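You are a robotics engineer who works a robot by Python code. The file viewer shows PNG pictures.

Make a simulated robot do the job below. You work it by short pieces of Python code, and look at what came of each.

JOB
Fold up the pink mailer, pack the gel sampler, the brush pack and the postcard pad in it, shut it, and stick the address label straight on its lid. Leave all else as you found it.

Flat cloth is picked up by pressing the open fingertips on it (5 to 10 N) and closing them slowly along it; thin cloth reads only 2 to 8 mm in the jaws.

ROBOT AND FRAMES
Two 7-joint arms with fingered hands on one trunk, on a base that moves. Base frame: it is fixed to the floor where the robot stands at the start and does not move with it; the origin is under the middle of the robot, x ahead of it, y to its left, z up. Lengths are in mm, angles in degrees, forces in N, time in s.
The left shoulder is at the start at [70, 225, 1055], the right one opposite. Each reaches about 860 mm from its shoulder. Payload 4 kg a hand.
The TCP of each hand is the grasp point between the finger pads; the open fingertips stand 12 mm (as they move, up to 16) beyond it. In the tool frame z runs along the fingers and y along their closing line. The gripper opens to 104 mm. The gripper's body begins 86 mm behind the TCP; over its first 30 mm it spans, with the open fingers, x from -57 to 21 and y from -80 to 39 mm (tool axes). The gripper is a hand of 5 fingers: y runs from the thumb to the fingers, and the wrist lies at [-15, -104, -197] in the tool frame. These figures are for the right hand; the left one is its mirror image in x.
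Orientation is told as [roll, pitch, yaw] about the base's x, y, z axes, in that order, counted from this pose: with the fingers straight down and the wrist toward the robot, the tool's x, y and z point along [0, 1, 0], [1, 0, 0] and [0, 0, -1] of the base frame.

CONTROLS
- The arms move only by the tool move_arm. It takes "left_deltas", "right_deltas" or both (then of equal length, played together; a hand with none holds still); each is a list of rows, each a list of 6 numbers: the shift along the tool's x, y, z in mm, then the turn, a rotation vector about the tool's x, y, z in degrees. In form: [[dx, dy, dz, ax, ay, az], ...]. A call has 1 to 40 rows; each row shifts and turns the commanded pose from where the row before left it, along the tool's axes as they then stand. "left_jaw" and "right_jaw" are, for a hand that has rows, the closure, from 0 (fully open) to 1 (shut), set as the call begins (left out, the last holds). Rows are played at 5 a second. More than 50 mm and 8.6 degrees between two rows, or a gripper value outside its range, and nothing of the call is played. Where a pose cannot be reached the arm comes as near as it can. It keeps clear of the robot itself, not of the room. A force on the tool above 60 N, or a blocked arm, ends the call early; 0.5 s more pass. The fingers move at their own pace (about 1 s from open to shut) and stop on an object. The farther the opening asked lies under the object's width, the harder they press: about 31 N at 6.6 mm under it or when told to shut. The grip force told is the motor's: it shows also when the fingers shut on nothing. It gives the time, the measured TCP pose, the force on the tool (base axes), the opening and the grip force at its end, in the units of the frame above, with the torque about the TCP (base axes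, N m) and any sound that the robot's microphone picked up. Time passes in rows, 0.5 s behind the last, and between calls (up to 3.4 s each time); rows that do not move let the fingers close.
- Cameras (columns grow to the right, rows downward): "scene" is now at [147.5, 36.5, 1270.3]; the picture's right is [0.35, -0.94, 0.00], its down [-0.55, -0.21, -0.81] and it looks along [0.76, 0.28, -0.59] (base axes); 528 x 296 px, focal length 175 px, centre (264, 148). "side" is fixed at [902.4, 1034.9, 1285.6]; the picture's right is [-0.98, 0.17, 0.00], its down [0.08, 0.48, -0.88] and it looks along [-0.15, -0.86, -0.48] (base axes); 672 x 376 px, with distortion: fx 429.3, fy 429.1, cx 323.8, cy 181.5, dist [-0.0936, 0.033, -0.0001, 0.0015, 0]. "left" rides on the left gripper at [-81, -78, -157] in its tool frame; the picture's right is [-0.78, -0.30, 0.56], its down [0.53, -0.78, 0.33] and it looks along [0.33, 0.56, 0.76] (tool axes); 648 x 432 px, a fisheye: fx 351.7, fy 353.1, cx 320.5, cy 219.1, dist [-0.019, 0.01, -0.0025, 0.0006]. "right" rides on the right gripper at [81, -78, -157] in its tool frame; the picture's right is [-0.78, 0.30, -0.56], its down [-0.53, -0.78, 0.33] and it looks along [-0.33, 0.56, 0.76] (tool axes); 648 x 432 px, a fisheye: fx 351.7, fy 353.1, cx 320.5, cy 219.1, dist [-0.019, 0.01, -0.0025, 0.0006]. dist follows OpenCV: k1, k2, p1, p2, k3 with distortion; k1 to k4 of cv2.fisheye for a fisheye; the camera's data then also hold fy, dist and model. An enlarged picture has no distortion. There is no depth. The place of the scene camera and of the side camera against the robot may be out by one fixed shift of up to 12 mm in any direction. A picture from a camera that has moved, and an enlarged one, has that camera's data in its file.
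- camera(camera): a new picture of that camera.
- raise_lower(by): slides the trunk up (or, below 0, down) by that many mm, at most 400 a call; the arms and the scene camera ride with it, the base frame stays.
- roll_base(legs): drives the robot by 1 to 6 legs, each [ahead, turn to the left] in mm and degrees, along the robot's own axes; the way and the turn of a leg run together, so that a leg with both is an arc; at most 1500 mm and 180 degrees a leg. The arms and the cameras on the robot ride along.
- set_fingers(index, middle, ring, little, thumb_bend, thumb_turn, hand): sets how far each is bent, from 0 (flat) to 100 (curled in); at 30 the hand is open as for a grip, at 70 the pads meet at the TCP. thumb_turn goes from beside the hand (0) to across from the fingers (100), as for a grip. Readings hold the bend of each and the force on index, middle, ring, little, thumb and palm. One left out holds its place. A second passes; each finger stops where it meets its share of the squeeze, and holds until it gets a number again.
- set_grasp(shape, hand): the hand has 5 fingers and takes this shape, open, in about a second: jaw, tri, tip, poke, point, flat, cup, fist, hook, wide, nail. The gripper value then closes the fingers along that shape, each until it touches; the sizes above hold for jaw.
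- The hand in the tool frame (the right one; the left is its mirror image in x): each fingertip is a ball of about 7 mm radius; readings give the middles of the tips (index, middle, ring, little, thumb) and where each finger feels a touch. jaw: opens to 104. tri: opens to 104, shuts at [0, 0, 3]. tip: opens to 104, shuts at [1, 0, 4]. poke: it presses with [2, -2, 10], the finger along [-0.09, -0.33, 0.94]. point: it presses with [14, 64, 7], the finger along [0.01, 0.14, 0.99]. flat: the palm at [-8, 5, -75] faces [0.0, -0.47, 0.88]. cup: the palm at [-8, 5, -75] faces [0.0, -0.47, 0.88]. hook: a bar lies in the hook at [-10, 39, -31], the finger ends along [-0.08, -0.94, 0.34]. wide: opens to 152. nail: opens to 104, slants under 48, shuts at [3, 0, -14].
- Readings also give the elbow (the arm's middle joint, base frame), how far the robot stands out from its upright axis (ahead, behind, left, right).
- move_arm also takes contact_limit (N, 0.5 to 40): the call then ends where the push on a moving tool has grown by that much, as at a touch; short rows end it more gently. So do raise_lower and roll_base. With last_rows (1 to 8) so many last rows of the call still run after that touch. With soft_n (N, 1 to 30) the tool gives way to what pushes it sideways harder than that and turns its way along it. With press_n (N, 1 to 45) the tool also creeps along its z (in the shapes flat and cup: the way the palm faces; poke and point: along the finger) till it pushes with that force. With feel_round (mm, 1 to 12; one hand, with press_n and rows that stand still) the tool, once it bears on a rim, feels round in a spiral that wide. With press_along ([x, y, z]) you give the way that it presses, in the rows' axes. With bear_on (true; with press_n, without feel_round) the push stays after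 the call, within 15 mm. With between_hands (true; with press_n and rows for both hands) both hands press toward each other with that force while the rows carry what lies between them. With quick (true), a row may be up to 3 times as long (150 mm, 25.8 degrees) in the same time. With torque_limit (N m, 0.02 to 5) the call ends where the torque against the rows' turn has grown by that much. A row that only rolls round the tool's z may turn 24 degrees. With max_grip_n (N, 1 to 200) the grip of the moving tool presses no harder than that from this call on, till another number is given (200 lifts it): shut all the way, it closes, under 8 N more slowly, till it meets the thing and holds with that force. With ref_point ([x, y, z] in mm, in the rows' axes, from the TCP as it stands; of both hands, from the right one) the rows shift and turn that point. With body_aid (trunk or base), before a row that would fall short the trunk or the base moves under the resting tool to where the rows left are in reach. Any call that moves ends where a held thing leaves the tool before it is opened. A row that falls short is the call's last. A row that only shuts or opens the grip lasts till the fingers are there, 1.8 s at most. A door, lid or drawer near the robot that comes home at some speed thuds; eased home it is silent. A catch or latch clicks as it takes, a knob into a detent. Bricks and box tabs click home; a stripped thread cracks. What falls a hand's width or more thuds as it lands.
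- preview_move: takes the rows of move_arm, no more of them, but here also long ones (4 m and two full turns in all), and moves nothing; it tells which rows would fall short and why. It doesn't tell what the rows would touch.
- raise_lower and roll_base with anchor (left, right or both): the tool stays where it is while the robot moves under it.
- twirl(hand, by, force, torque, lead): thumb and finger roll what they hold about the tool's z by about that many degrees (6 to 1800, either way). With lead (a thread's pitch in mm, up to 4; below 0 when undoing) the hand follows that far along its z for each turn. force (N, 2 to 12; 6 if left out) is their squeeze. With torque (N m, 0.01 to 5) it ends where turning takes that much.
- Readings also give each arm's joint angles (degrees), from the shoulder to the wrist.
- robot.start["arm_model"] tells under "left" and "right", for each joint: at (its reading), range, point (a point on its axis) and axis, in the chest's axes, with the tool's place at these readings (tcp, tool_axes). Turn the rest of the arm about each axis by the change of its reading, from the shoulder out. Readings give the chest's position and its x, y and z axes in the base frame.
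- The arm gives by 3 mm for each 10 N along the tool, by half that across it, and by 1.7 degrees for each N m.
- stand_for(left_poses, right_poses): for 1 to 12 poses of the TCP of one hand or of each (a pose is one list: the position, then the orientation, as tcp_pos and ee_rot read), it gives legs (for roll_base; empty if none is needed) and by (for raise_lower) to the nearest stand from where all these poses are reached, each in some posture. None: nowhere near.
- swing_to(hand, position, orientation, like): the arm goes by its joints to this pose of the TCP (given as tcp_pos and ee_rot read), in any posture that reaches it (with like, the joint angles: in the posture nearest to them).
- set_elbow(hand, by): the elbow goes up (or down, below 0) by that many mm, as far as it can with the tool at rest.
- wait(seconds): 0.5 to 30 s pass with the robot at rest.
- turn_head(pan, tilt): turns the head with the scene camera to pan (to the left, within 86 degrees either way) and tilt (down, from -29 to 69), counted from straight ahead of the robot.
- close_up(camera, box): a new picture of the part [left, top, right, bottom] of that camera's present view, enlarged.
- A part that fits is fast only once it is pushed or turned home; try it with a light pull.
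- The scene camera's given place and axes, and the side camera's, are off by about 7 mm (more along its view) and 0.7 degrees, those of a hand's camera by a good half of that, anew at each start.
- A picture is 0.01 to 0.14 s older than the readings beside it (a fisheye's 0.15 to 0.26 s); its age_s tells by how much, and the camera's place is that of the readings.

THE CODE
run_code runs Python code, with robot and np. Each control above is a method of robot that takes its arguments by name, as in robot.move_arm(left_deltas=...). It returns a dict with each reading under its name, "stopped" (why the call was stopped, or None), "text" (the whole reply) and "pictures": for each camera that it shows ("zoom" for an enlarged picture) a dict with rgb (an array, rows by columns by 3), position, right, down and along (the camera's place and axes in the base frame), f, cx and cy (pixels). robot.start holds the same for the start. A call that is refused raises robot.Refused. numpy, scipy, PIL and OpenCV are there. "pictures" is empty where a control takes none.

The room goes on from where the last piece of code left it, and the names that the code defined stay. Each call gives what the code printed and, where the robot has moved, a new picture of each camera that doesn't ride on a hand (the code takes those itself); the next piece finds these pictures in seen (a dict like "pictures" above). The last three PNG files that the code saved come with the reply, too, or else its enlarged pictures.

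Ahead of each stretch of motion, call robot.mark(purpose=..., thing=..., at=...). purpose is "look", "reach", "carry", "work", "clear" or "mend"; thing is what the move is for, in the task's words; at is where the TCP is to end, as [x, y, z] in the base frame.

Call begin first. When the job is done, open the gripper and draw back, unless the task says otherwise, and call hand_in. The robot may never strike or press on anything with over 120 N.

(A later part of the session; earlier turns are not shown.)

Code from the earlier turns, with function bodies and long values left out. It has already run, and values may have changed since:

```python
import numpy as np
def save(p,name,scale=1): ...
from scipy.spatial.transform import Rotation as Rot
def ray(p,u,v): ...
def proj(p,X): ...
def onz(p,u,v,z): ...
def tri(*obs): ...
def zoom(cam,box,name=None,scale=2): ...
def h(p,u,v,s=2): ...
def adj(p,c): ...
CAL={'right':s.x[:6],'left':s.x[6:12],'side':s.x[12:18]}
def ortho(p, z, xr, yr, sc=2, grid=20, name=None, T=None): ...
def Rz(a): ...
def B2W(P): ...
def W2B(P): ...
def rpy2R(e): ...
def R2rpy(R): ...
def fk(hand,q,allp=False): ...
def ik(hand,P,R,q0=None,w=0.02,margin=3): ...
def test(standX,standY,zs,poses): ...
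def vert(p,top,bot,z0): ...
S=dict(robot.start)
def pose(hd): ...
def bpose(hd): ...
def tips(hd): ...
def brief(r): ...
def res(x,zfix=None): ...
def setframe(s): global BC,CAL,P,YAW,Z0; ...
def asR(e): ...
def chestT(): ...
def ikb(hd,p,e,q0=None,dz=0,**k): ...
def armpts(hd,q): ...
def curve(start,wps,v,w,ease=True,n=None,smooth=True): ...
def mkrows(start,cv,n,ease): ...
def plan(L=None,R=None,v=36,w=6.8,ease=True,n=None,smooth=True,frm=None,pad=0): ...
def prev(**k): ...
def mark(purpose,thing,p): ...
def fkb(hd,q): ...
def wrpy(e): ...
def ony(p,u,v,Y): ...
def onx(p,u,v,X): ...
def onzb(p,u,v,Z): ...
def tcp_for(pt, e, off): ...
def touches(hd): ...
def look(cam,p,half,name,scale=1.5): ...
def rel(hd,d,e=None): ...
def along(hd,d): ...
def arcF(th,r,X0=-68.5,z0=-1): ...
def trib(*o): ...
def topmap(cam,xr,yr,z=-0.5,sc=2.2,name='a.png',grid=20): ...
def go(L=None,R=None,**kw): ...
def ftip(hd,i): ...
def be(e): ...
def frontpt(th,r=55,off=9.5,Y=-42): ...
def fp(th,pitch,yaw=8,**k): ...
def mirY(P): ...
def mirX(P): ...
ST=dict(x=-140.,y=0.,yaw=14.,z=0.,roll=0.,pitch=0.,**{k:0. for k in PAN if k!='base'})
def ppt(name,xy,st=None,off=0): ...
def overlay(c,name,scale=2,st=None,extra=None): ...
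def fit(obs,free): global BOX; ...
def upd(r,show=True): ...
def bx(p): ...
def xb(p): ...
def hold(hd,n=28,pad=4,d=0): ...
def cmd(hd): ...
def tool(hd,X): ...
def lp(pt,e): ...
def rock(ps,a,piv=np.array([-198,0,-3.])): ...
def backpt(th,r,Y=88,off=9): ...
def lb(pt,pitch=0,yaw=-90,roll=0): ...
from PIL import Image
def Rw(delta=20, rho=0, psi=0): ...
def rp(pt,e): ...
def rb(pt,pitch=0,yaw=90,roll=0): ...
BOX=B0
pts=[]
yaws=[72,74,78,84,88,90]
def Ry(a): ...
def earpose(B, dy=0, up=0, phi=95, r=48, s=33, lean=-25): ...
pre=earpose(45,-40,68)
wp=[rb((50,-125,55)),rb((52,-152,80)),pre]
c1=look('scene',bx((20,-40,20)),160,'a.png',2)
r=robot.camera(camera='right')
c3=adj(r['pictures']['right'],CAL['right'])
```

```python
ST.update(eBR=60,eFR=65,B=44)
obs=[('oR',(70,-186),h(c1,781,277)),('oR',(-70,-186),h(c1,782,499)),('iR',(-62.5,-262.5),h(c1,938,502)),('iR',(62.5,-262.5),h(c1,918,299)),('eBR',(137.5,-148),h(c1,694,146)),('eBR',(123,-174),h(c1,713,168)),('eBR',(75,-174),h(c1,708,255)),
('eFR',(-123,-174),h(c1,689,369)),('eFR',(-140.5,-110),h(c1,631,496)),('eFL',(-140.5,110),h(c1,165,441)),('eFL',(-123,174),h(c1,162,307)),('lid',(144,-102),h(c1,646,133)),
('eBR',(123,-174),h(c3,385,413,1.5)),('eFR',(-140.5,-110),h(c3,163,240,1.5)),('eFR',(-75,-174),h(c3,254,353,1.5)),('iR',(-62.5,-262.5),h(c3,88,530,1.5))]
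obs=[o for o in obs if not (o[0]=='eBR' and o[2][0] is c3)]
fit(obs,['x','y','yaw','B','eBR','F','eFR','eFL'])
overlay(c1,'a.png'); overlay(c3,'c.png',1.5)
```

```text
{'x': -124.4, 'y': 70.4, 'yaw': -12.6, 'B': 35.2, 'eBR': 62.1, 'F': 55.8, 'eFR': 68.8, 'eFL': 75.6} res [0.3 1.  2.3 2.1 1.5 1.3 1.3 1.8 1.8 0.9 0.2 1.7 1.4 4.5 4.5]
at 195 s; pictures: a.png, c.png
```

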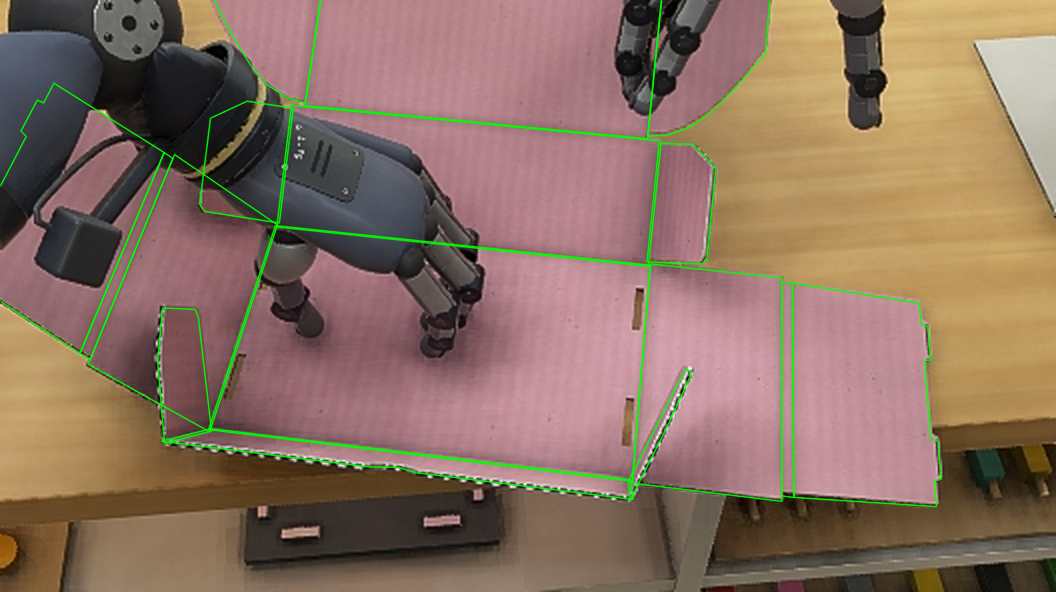

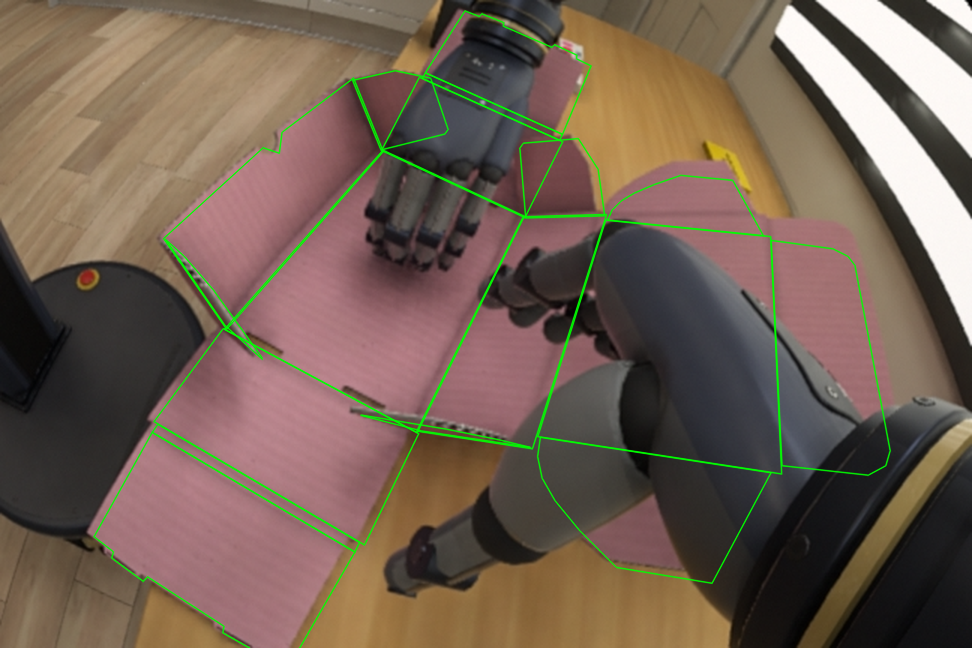

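```python
c2=look('side',bx((60,40,50)),150,'b.png',2)
overlay(c2,'a.png')
```

```text
at 197 s; pictures: b.png, a.png
```

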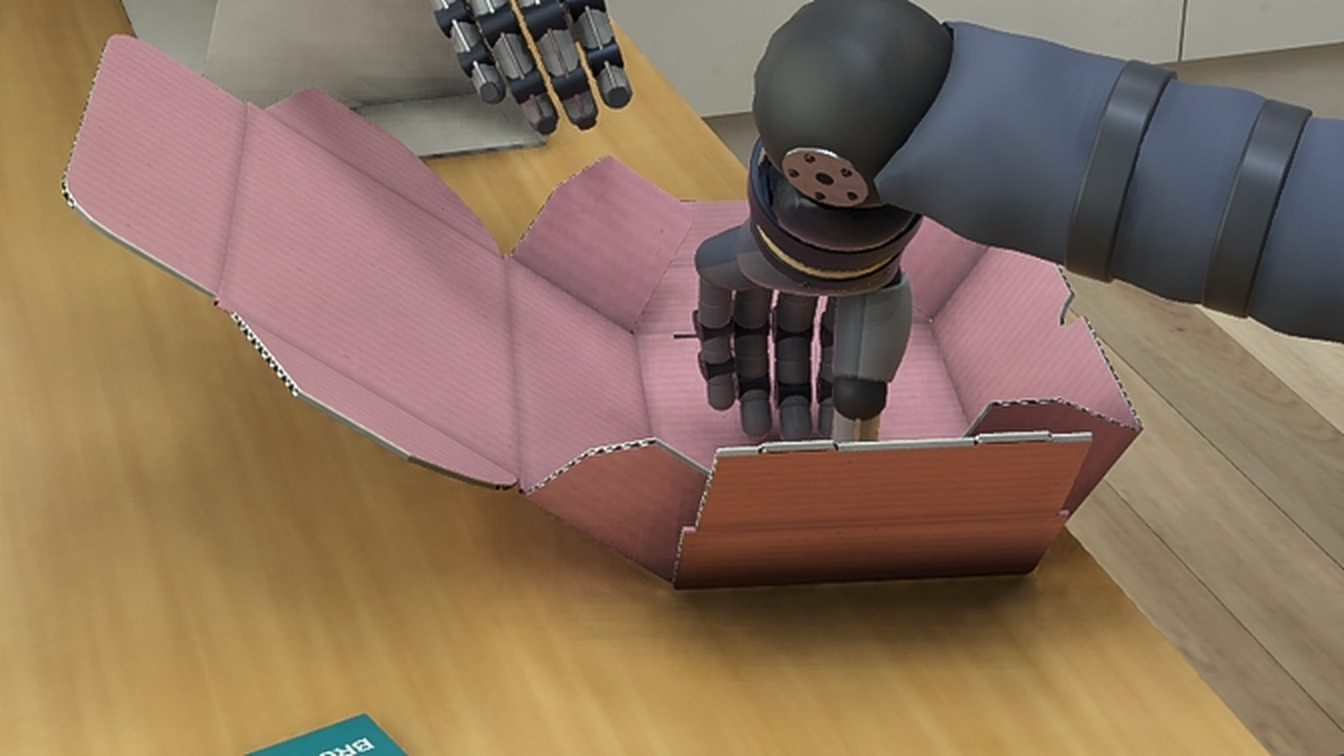

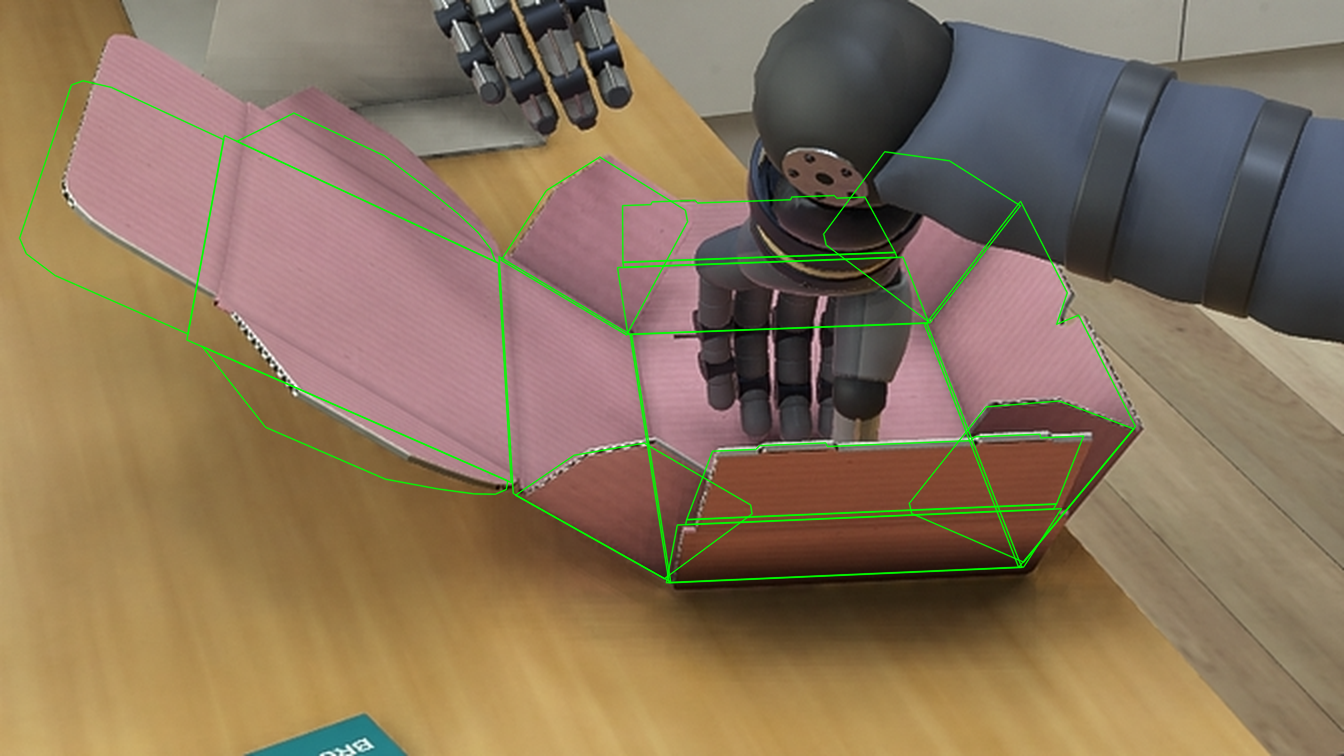

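```python
obs=[o for o in obs if o[2][0] is c1]+[('eBR',(123,-174),h(c2,608,156)),('eBR',(137.5,-148),h(c2,555,188)),('base',(69,-111),h(c2,635,331)),('B',(142,-110),h(c2,511,257)),('B',(142,110),h(c2,524,492)),('base',(-69,-111),h(c2,932,319)),('lid',(276,102),h(c2,217,302)),('lid',(276,-102),h(c2,247,102)),('iL',(62.5,262.5),h(c2,717,452)),('iL',(-62.5,262.5),h(c2,1091,436)),('eBL',(123,174),h(c2,654,441))]
fit(obs,['x','y','yaw','B','lid','eBR','F','eFR','eFL','oL','eBL'])
B_=ST['B']
for Bq in(B_,60,91):
    w=earpose(Bq); print(xb(w[0]).round(),R2rpy(w[1]).round(),ikb('right',*w))
print([xb(ppt('eBR',q)).round() for q in[(123,-174),(75,-174),(102,-158)]])
```

```text
{'x': -125.9, 'y': 70.6, 'yaw': -12.3, 'B': 36.7, 'lid': -0.4, 'eBR': 62.2, 'F': 57.9, 'eFR': 70.2, 'eFL': 74.9, 'oL': 47.0, 'eBL': 62.3} res [0.4 1.3 1.9 1.8 1.5 1.6 3.2 0.7 0.4 0.3 0.4 2.  1.3 1.7 2.2 4.  1.2 2.4
 0.2 0.3 1.3 0.2 0.8]
[  67. -106.   56.] [28. -4. 81.] (array([ 54.69,  16.12, -37.41,  47.75,  86.88, -96.98, -56.83]), np.float64(0.0038429634023303167), np.float64(0.0011167839203294076))
[  44. -106.   51.] [ 5. -2. 82.] (array([ 41.41,  26.37, -36.86,  83.44,  76.38, -83.  , -51.24]), np.float64(0.00347905272840657), np.float64(0.001752489335969632))
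[  21. -106.   30.] [-26.   0.  83.] (array([ 23.13,  32.01, -36.04, 110.13,  48.23, -64.35, -51.97]), np.float64(0.0071093165794643125), np.float64(0.004081722509566311))
[array([  78., -139.,   76.]), array([  40., -139.,   48.]), array([  70., -131.,   53.])]
at 197 s; pictures: none, as the robot has not moved
```

```python
w1=earpose(B_,-20,40); w2=earpose(B_,-14,0); w3=earpose(B_,0,0)
mark('reach','rear right ear of the mailer',w3[0])
r=go(R=[w1,w2],right_jaw=0.3,n=5)
r=go(R=[w3],right_jaw=1.0,n=4,pad=2)
print(xb(tips('right')).round())
c1=look('scene',bx((20,-40,20)),160,'a.png',2)
c2=look('side',bx((40,-40,50)),120,'b.png',2)
```

```text
t 198.9 stopped: None {}
  L [-120.4  104.2   11.5] [   0.7   -0.4 -102.1] F [ 0.1 -0.3 25.8] w 52.6 ff [9.4, 4.1, 0.0, 0.1, 12.3, 0.1] q [ 44  19 -47  78  76 -81 -64]
  R [-87.1 -60.   57.6] [28.2 -4.  80.5] F [-0.1 -0.1 -0.7] w 75.0 ff [0.1, 0.0, 0.0, 0.1, 0.0, 0.0] q [ 54  18 -36  49  87 -98 -54]
  >> ["right joints allow a turn about the tool's z of: [180.0, -20.0]"]
t 200.5 stopped: None {}
  L [-120.4  104.1   11.5] [   0.7   -0.4 -102.1] F [ 0.2 -0.1 25.7] w 52.6 ff [9.7, 4.0, 0.0, 0.0, 11.6, 0.0] q [ 44  19 -47  78  76 -81 -64]
  R [-82.2 -46.9  56.3] [28.2 -4.  80.5] F [-0.2 -0.8  0.4] w 35.8 ff [0.0, 0.0, 0.1, 0.1, 0.4, 0.0] q [ 54  16 -37  47  86 -97 -55]
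  >> ["right joints allow a turn about the tool's z of: [180.0, -20.0]"]
[[  59.  -84.   56.]
 [  75.  -81.   50.]
 [  90.  -81.   45.]
 [ 109.  -80.   49.]
 [  69. -136.   51.]]
at 201 s; pictures: scene, side, a.png, b.png
```

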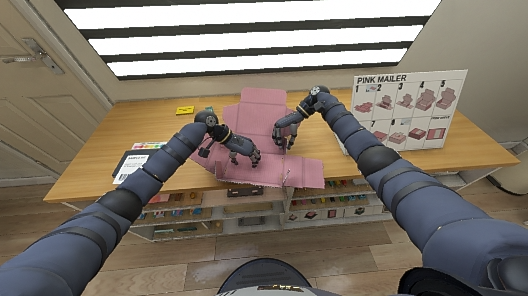

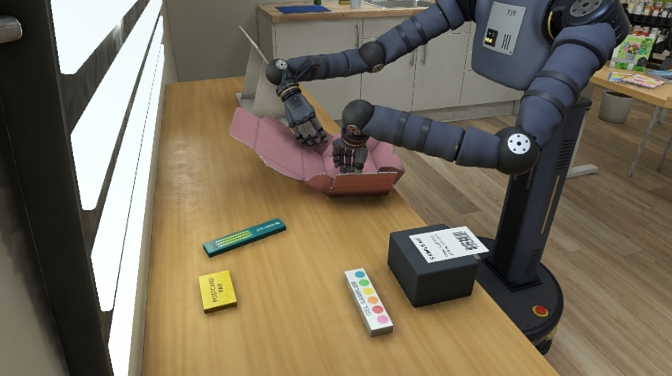

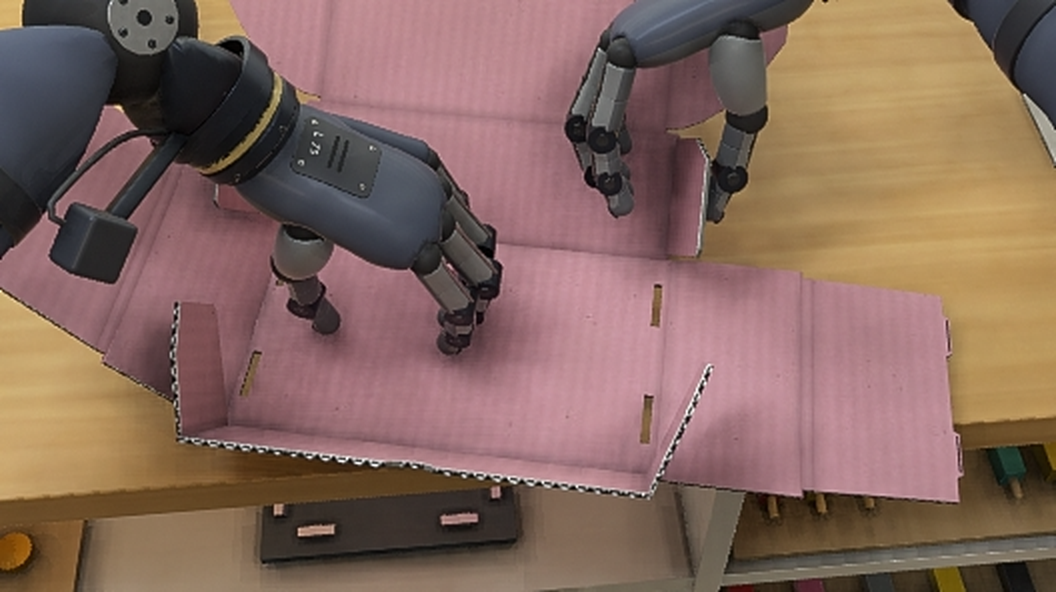

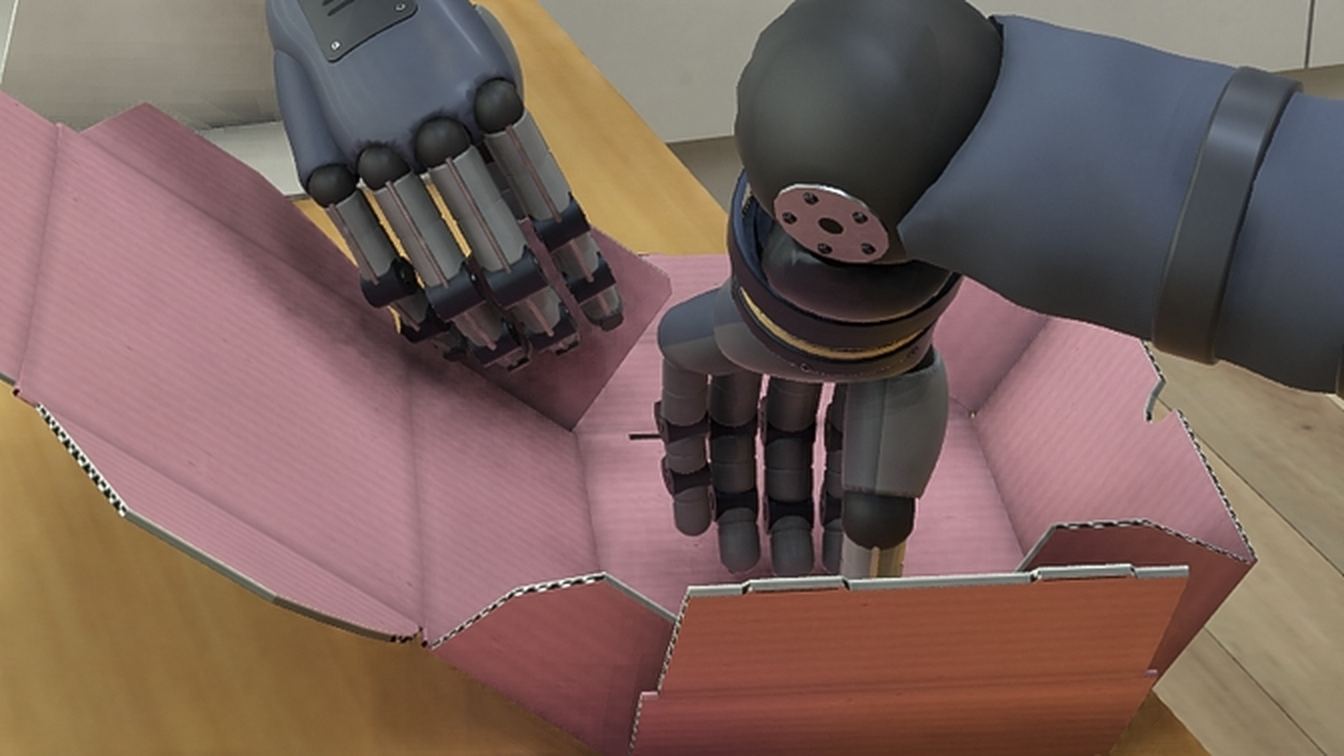

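```python
r=robot.move_arm(right_deltas=[[0]*6]*2,right_jaw=1.0); upd(r)
print(xb(tips('right')).round(), S['right_grasp_force'], S['right_bend'], S['right_fingertips'])
c1=look('scene',bx((50,-100,40)),90,'a.png',2)
```

```text
t 202.7 stopped: None {}
  L [-120.4  104.1   11.5] [   0.7   -0.4 -102.1] F [ 0.1 -0.1 25.8] w 52.6 ff [9.6, 4.2, 0.1, 0.0, 11.5, 0.0] q [ 44  19 -47  78  76 -81 -64]
  R [-82.3 -47.2  56.3] [28.2 -4.1 80.5] F [-1.3 -1.3 -0.8] w 0.0 ff [18.7, 5.6, 0.1, 0.0, 25.7, 0.0] q [ 54  16 -37  47  87 -97 -55]
[[  61. -106.   55.]
 [  78. -105.   49.]
 [  92. -103.   43.]
 [ 111.  -99.   48.]
 [  67. -117.   54.]] 31.2 [70.0, 72.0, 72.0, 72.0, 65.0, 100.0] [[5.3, 0.2, 4.6], [-12.2, -0.1, 1.9], [-27.8, -0.3, 0.5], [-42.6, 2.1, -12.0], [1.0, -11.0, 2.2]]
at 203 s; pictures: scene, side, a.png
```

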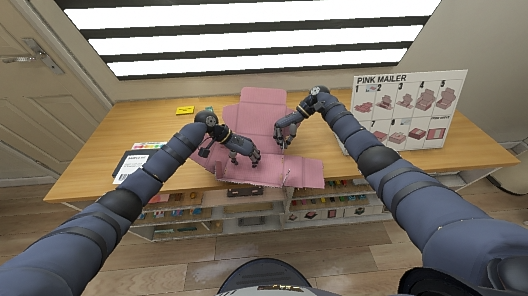

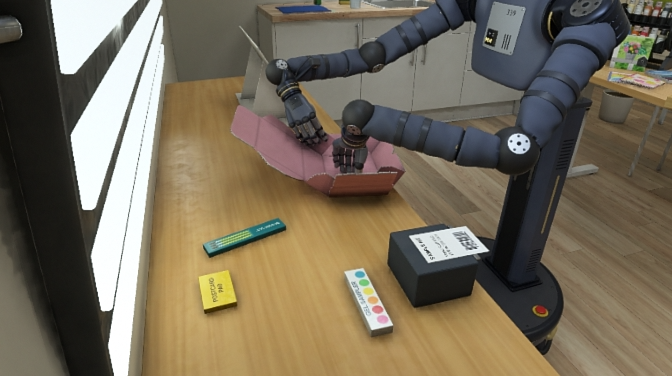

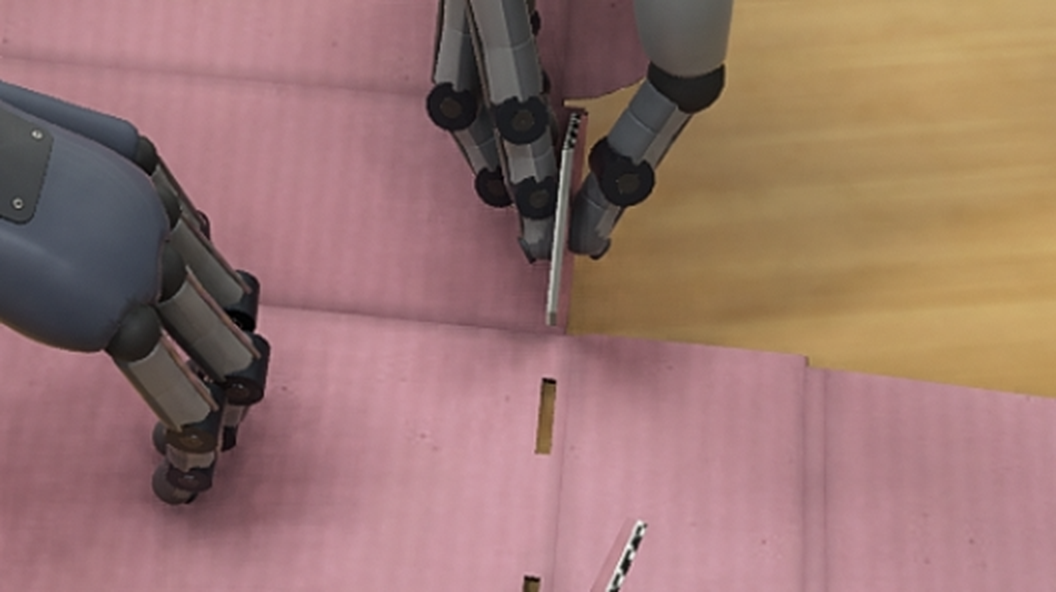

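```python
wp=[earpose(46,1),earpose(56,3)]
mark('work','back wall of the mailer',wp[-1][0])
r=go(R=wp,n=5)
c2=look('side',bx((40,0,60)),150,'b.png',2)
st=dict(ST,B=56,eBR=93); overlay(c2,'a.png',st=st)
def lf(pt,e,off=(-6,59,3)): return (tcp_for(bx(pt),be(e),off),be(e))   # left index tip, jaw open
p0,R0=bpose('left')
wp=[(p0+[0,0,70],R0),(bx((-12,95,150)),be([0,-2,-80])),(bx((-30,210,158)),be([0,-8,-62])),(bx((-38,272,120)),be([0,-14,-50])),(bx((-38,268,92)),be([0,-16,-46]))]
prev(L=wp)
for w in wp[-2:]:
    print([xb(w[0]+w[1]@np.array(q,float)).round() for q in[(-6,33,5),(43,35,-12),(0,-33,3)]],(w[0]+w[1]@np.array([0,-33,3.])).round())
print(xb(ppt('iL',(0,266))))
```

```text
t 204.0 stopped: None {}
  L [-120.4  104.    11.5] [   0.7   -0.4 -102.1] F [-0.6  1.4 25.6] w 52.3 ff [10.4, 4.5, 0.0, 0.0, 10.7, 0.0] q [ 44  19 -47  78  76 -81 -64]
  R [-101.3  -39.2   52.5] [ 9.3 -2.4 82.1] F [ 0.7 -3.3 -0.3] w 0.0 ff [20.8, 4.4, 0.0, 0.1, 28.0, 0.1] q [ 44  24 -37  78  78 -86 -50]
  >> ["right joints allow a turn about the tool's z of: [120.0, -110.0]"]
35 rows: left hand would fall short: row 32, 33, 34 (row 32: joint 4 at its end (1 is at the shoulder); short by 10.0 mm and 2.0 degrees; the last pose is in reach with the trunk moved by 50.0 mm; with body_aid the robot looks for a place from which the rows are in reach)
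left fingertips at the last pose, as now bent (base frame): [[455.0, 26.0, 831.0], [466.0, 37.0, 835.0], [479.0, 45.0, 842.0], [490.0, 50.0, 859.0], [415.0, 81.0, 836.0]]
[array([-69., 260., 112.]), array([-49., 220., 140.]), array([ -9., 288., 119.])] [-74. 354. 119.]
[array([-67., 253.,  84.]), array([-46., 216., 113.]), array([-10., 286.,  91.])] [-75. 352.  91.]
[ -0.   214.68 113.5 ]
at 204 s; pictures: scene, side, b.png, a.png
```

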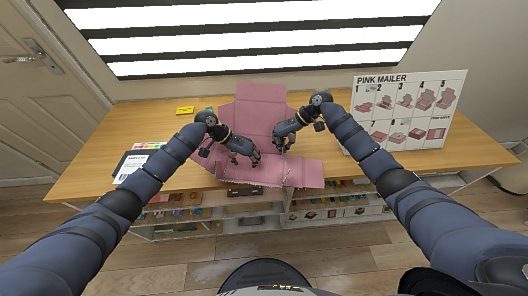

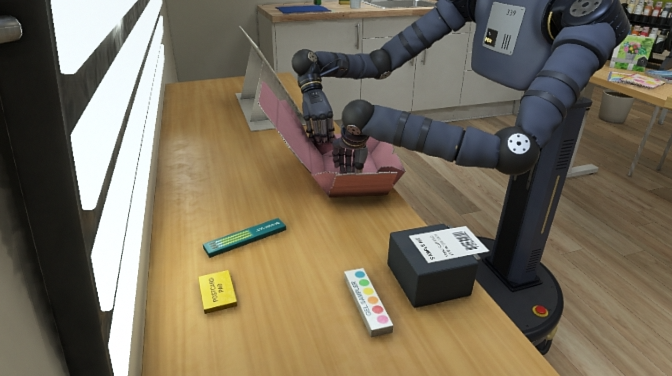

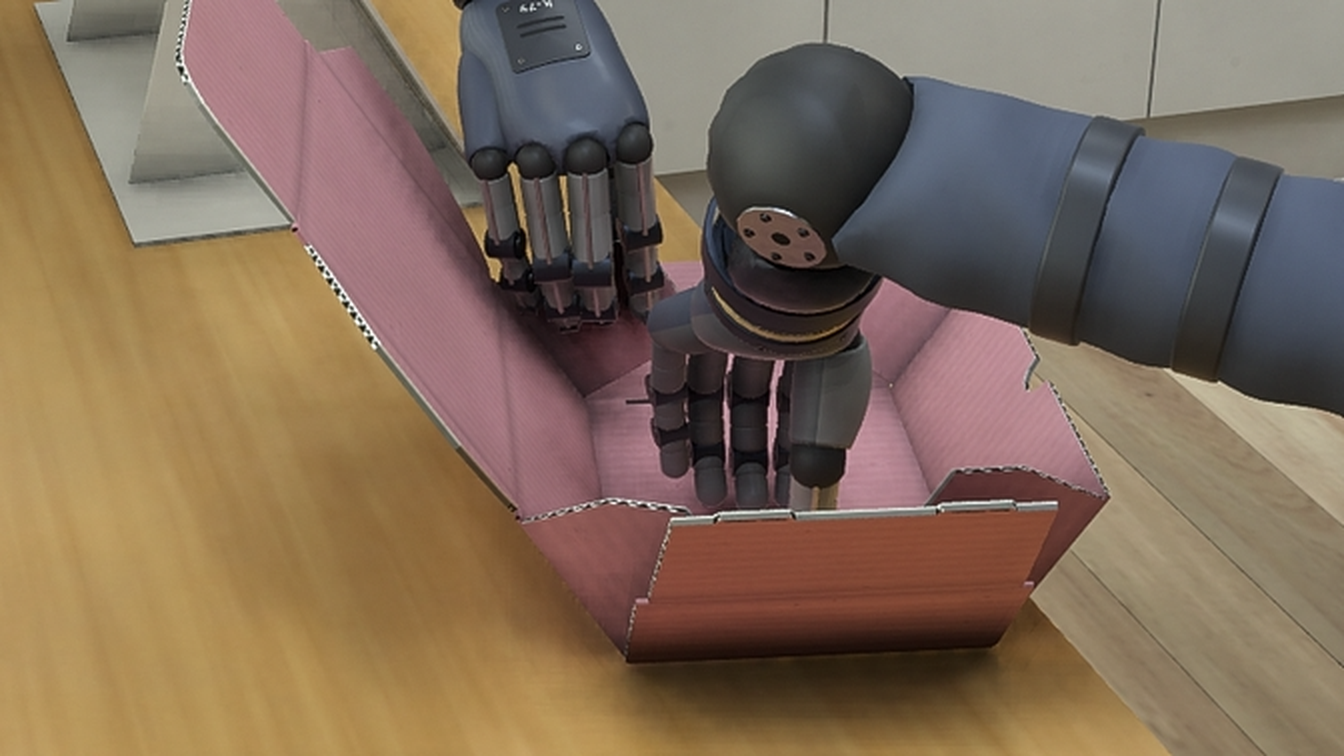

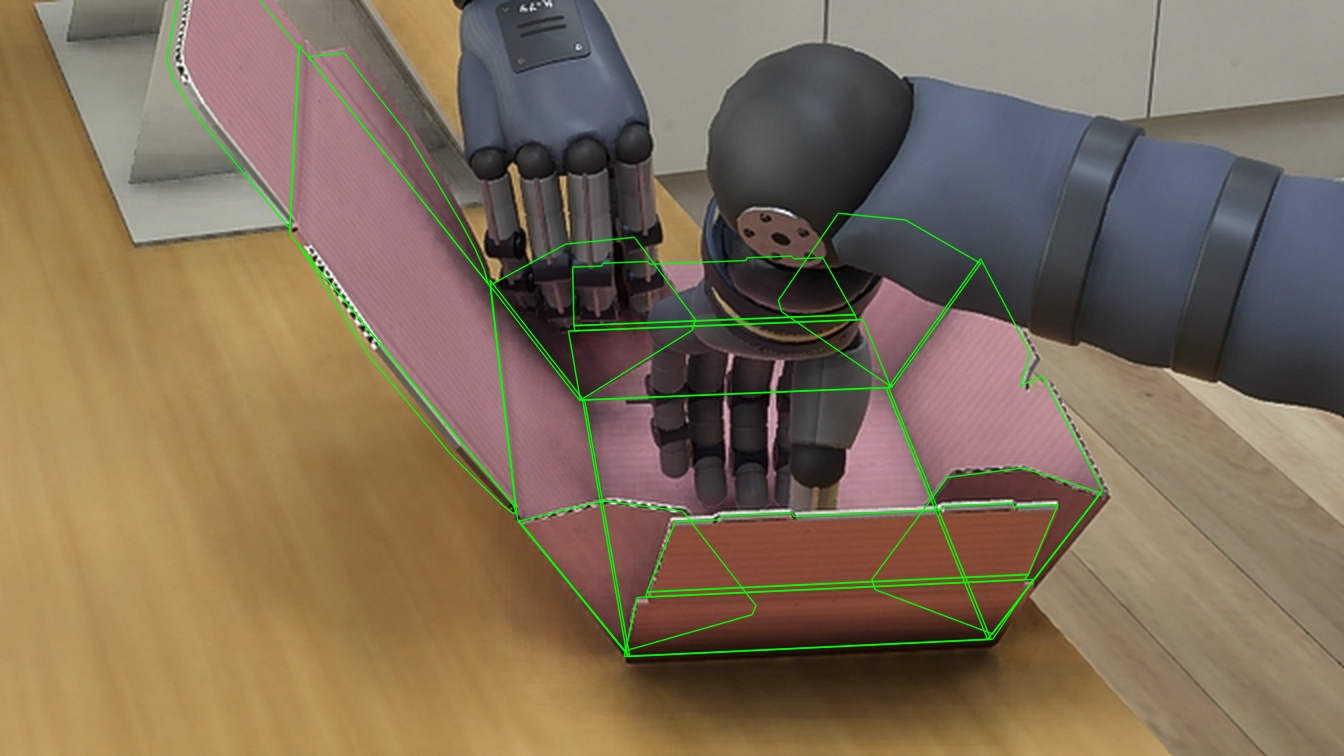

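```python
R0=np.array([[0,1,0],[1,0,0],[0,0,-1.]])
ST.update(B=56.5,eBR=93)
print(xb(tips('right')).round(1), xb(tips('left')).round(1))
print(xb(bpose('right')[0]), R2rpy(bpose('right')[1]), xb(earpose(56,3)[0]), R2rpy(earpose(56,3)[1]))
pl,Rl=bpose('left')
wp=[(pl+[0,0,70],Rl),(bx((-12,95,150)),be([0,-2,-80])),(bx((-30,205,156)),be([0,-8,-62])),(bx((-38,262,122)),be([0,-14,-50])),(bx((-38,260,92)),be([0,-16,-46]))]
prev(L=wp)
for w in wp[-2:]:
    print([xb(w[0]+w[1]@np.array(q,float)).round() for q in[(-6,33,5),(-6,52,-42),(43,35,-12),(0,-33,3)]],(w[0]+w[1]@np.array([0,-33,3.])).round())
```

```text
[[  41.3 -102.2   48.8]
 [  58.5 -101.5   49.5]
 [  74.6 -100.1   47.5]
 [  91.   -96.9   57.6]
 [  46.8 -113.1   50. ]] [[-7.2 -0.5  7.7]
 [ 9.2  1.   8.2]
 [26.3  0.1 10.8]
 [41.5 -2.5 24.3]
 [-1.2 67.9  8.6]]
[  47.29 -102.14   52.52] [ 9.3  -2.4  82.12] [  47.81 -102.82   52.4 ] [ 8.9  -2.79 81.89]
11 rows: every row is in reach
left fingertips at the last pose, as now bent (base frame): [[668.0, 309.0, 847.0], [679.0, 321.0, 846.0], [693.0, 330.0, 850.0], [703.0, 341.0, 863.0], [630.0, 363.0, 831.0]]
[array([-21., 233., 125.]), array([-17., 227., 175.]), array([ 15., 266., 142.]), array([-58., 286., 111.])] [-122.  362.  111.]
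[array([-19., 232.,  96.]), array([-16., 228., 147.]), array([ 14., 268., 113.]), array([-59., 282.,  80.])] [-124.  359.   80.]
at 204 s; pictures: scene, side
```

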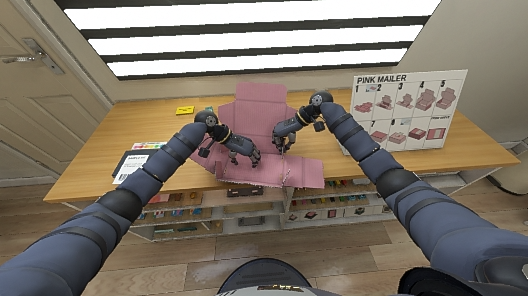

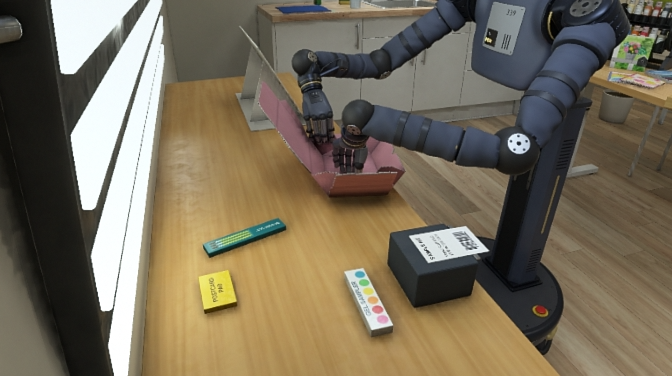

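```python
wp=[(pl+[0,0,70],Rl),(bx((-12,95,150)),be([0,-2,-80])),(bx((-30,208,158)),be([0,-8,-62])),(bx((-36,268,124)),be([0,-14,-50])),(bx((-34,265,94)),be([0,-16,-46]))]
mark('reach','left side wall of the mailer',wp[-1][0])
r=go(L=wp,frm={'left':cmd('left')})
off=ftip('left',0); print(off, xb(tips('left')[0]))
c2=look('side',bx((0,120,70)),140,'b.png',2)
c1=look('scene',bx((0,40,40)),180,'a.png',2)
```

```text
t 204.9 stopped: stopped in row 3 (left hand): the held thing left the tool; the commanded pose is now the measured one {}
  L [-121.5  106.7   25.1] [   0.2    0.1 -102.1] F [ 0.2 -0.5  0.9] w 53.4 ff [0.0, 0.1, 0.1, 0.0, 0.2, 0.0] q [ 45  20 -47  80  76 -83 -62]
  R [-98.6 -38.9  52.6] [ 9.6 -2.3 82.4] F [-0.3  0.5  0.1] w 0.0 ff [19.3, 7.3, 1.9, 0.0, 28.3, 0.0] q [ 44  24 -37  78  79 -86 -49]
  >> ["left joints allow a turn about the tool's z of: [120.0, -150.0]", 'stopped in row 3 (left hand): the held thing left the tool; the commanded pose is now the measured one']
t 207.7 stopped: None {}
  L [-104.   336.2   94.4] [  0.1 -16.  -58.1] F [-0.6  0.5  0. ] w 53.4 ff [0.0, 0.0, 0.1, 0.0, 0.0, 0.0] q [ 20  48 -12  97  89 -66 -47]
  R [-99.8 -39.2  51.8] [ 9.6 -2.3 82.4] F [-0.3 -0.6 -0.1] w 0.0 ff [19.7, 7.2, 2.1, 0.0, 28.9, 0.1] q [ 44  24 -37  78  79 -86 -49]
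  >> ["left joints allow a turn about the tool's z of: [150.0, -120.0]"]
[-4.8 32.9  4.1] [-15.64 237.32  99.53]
at 208 s; pictures: scene, side, b.png, a.png
```

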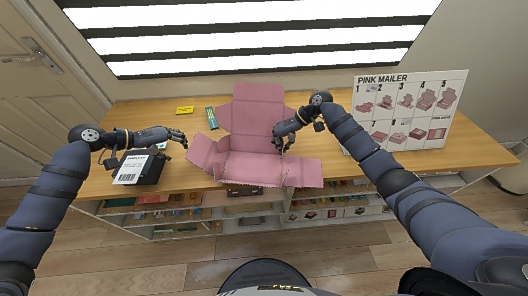

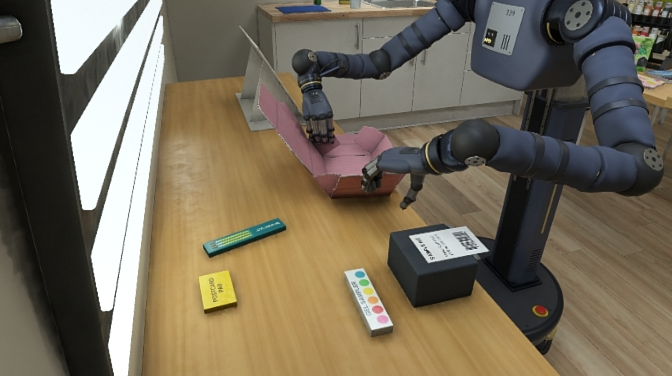

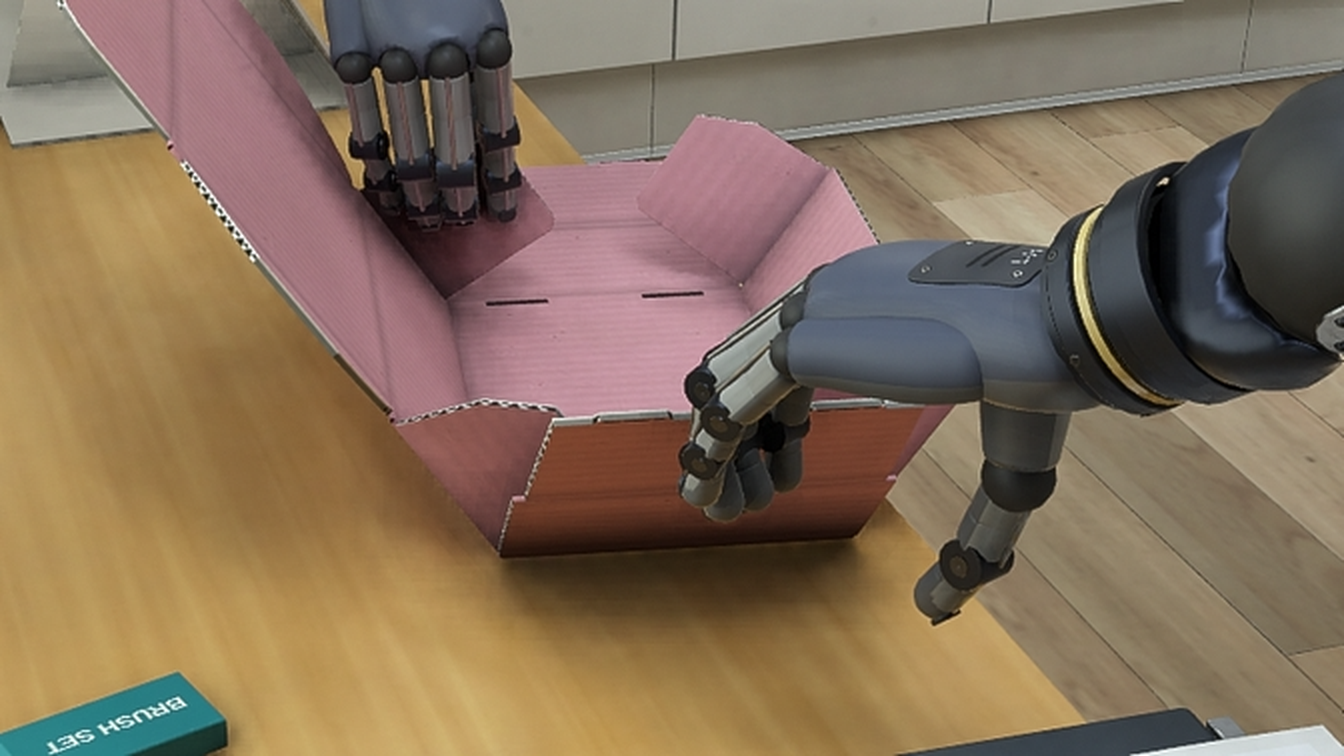

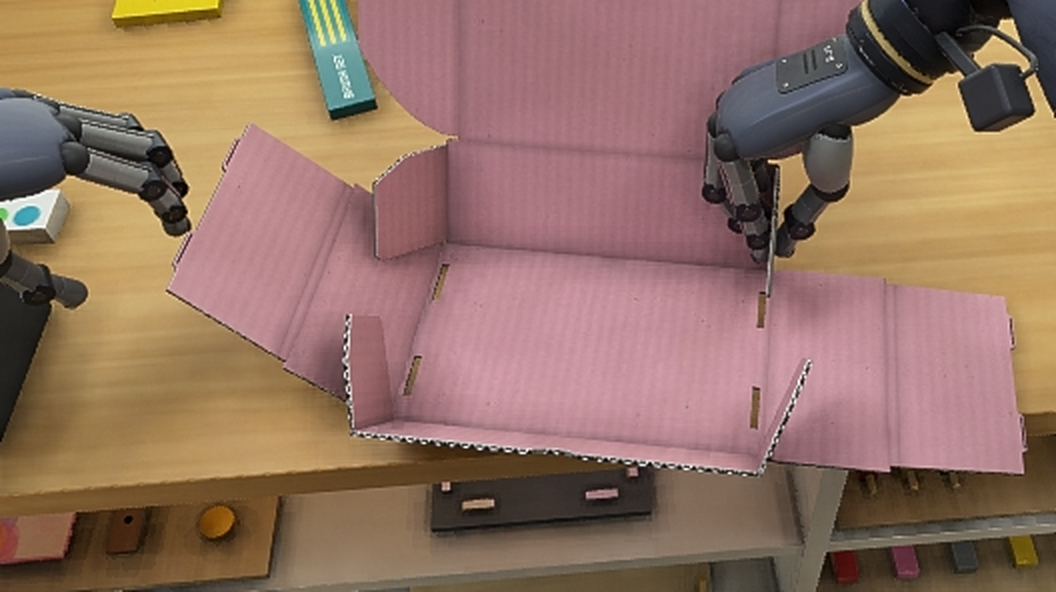

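```python
obs=[('oR',(70,-186),h(c1,886,281)),('oR',(-70,-186),h(c1,890,471)),('iR',(-62.5,-262.5),h(c1,1023,474)),('iR',(62.5,-262.5),h(c1,1004,297)),('iL',(62.5,262.5),h(c1,250,124)),('iL',(-62.5,262.5),h(c1,167,291)),('oL',(-70,186),h(c1,284,369)),('oL',(70,186),h(c1,357,185)),('base',(69,111),h(c1,447,243)),('eFL',(-140.5,110),h(c1,354,434)),('eFR',(-140.5,-110),h(c1,761,472)),('eBL',(140.5,110),h(c1,449,141)),
('iL',(62.5,262.5),h(c2,553,421)),('base',(69,-111),h(c2,448,297)),('base',(-69,-111),h(c2,741,285)),('eFR',(-123,-174),h(c2,698,116)),('eBL',(140.5,110),h(c2,397,423))]
fit(obs,['x','y','yaw','B','F','oL','eFR'])
print(xb(bpose('right')[0]))
wp=[lf((-15,200,112),[0,-18,-46],off),lf((-13,160,127),[0,-20,-44],off),lf((-12,122,134),[0,-22,-42],off)]
mark('work','left side wall of the mailer',wp[-1][0])
r=go(L=wp,v=22)
c2=look('side',bx((0,90,80)),140,'b.png',2)
c1=look('scene',bx((0,40,40)),180,'a.png',2)
```

```text
{'x': -126.1, 'y': 76.0, 'yaw': -11.1, 'B': 56.4, 'F': 57.5, 'oL': 47.1, 'eFR': 53.5} res [0.5 1.9 1.  1.8 0.6 0.5 0.5 1.  1.5 0.5 0.5 1.6 0.8 3.1 1.7 1.2 1.9]
[  47.98 -107.98   51.82]
t 209.3 stopped: None {}
  L [-129.8  227.8  124.9] [ -0.3 -21.9 -53.4] F [1.4 0.4 0.5] w 53.4 ff [0.4, 0.1, 0.0, 0.0, 0.0, 0.0] q [ 17  43 -16 115  72 -58 -24]
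  R [-99.8 -39.3  51.9] [ 9.6 -2.3 82.4] F [0.4 0.  0.4] w 0.0 ff [19.7, 7.1, 2.2, 0.0, 29.3, 0.0] q [ 44  24 -37  78  79 -86 -49]
  >> ["left joints allow a turn about the tool's z of: [180.0, -110.0]"]
at 209 s; pictures: scene, side, b.png, a.png
```

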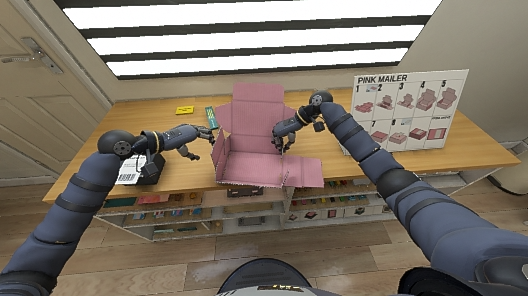

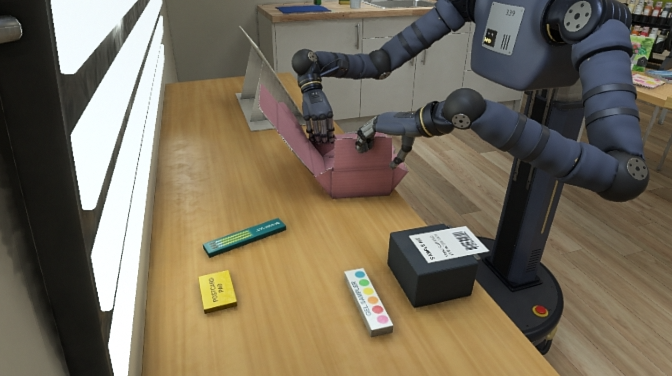

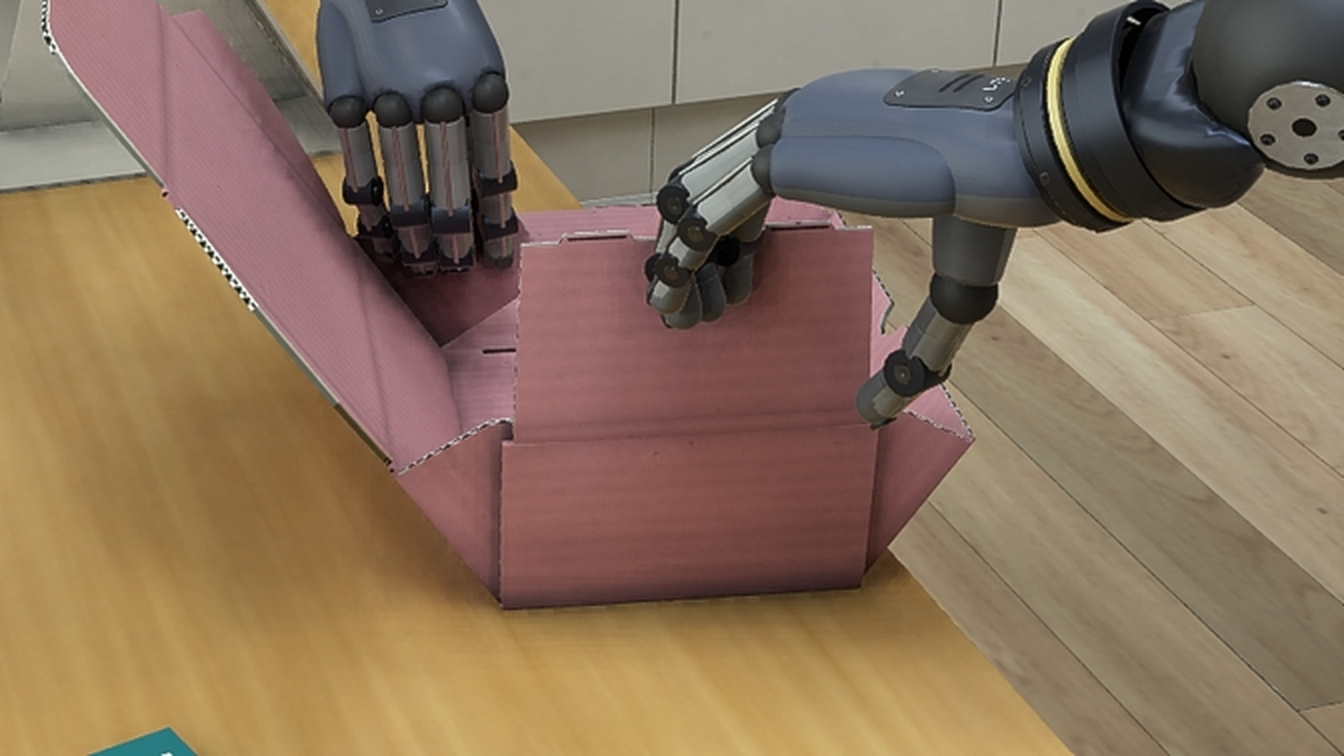

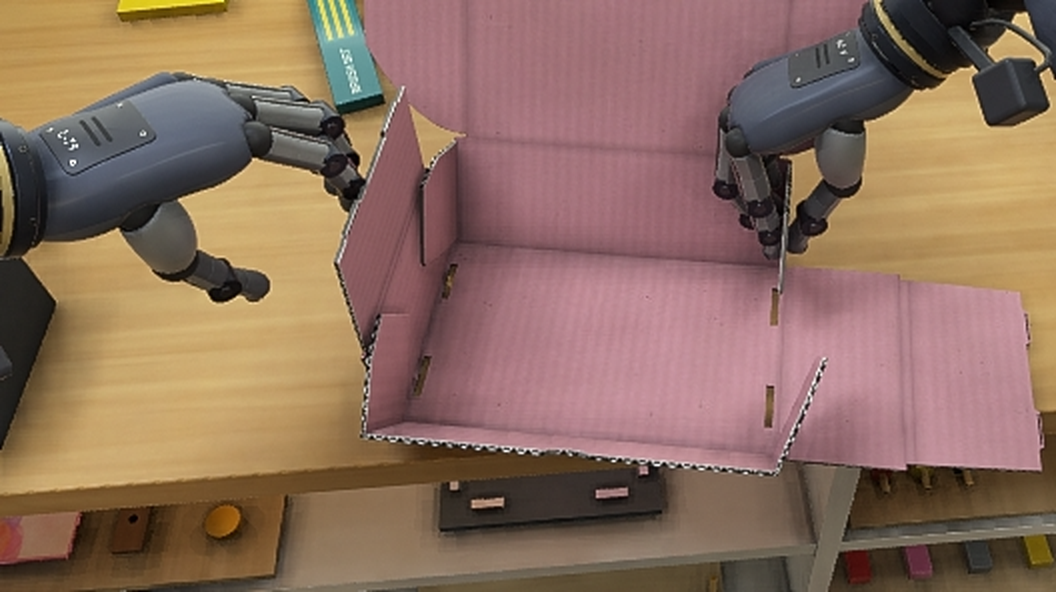

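```python
wp=[earpose(67,-1),earpose(78,0),earpose(89,0)]
mark('work','back wall of the mailer',wp[-1][0])
r=go(R=wp,n=8)
print(xb(tips('right')).round(1))
c2=look('side',bx((0,60,80)),140,'b.png',2)
c1=look('scene',bx((0,20,40)),180,'a.png',2)
```

```text
t 211.5 stopped: None {}
  L [-129.9  228.1  124.9] [ -0.3 -22.  -53.4] F [ 0.5 -0.9 -0.7] w 53.5 ff [0.4, 0.0, 0.1, 0.0, 0.1, 0.1] q [ 17  43 -16 115  72 -58 -24]
  R [-124.8  -30.8   33.6] [-24.1  -0.4  84. ] F [-0.5 -1.4  2.6] w 0.0 ff [19.4, 7.4, 0.6, 0.0, 28.5, 0.0] q [ 27  33 -39 109  53 -63 -49]
  >> ["right joints allow a turn about the tool's z of: [80.0, -210.0]"]
[[  17.6 -105.6   28.4]
 [  32.2 -104.6   36.1]
 [  47.7 -102.8   44.9]
 [  55.5  -99.6   62. ]
 [  23.5 -116.7   31.5]]
at 212 s; pictures: scene, side, b.png, a.png
```

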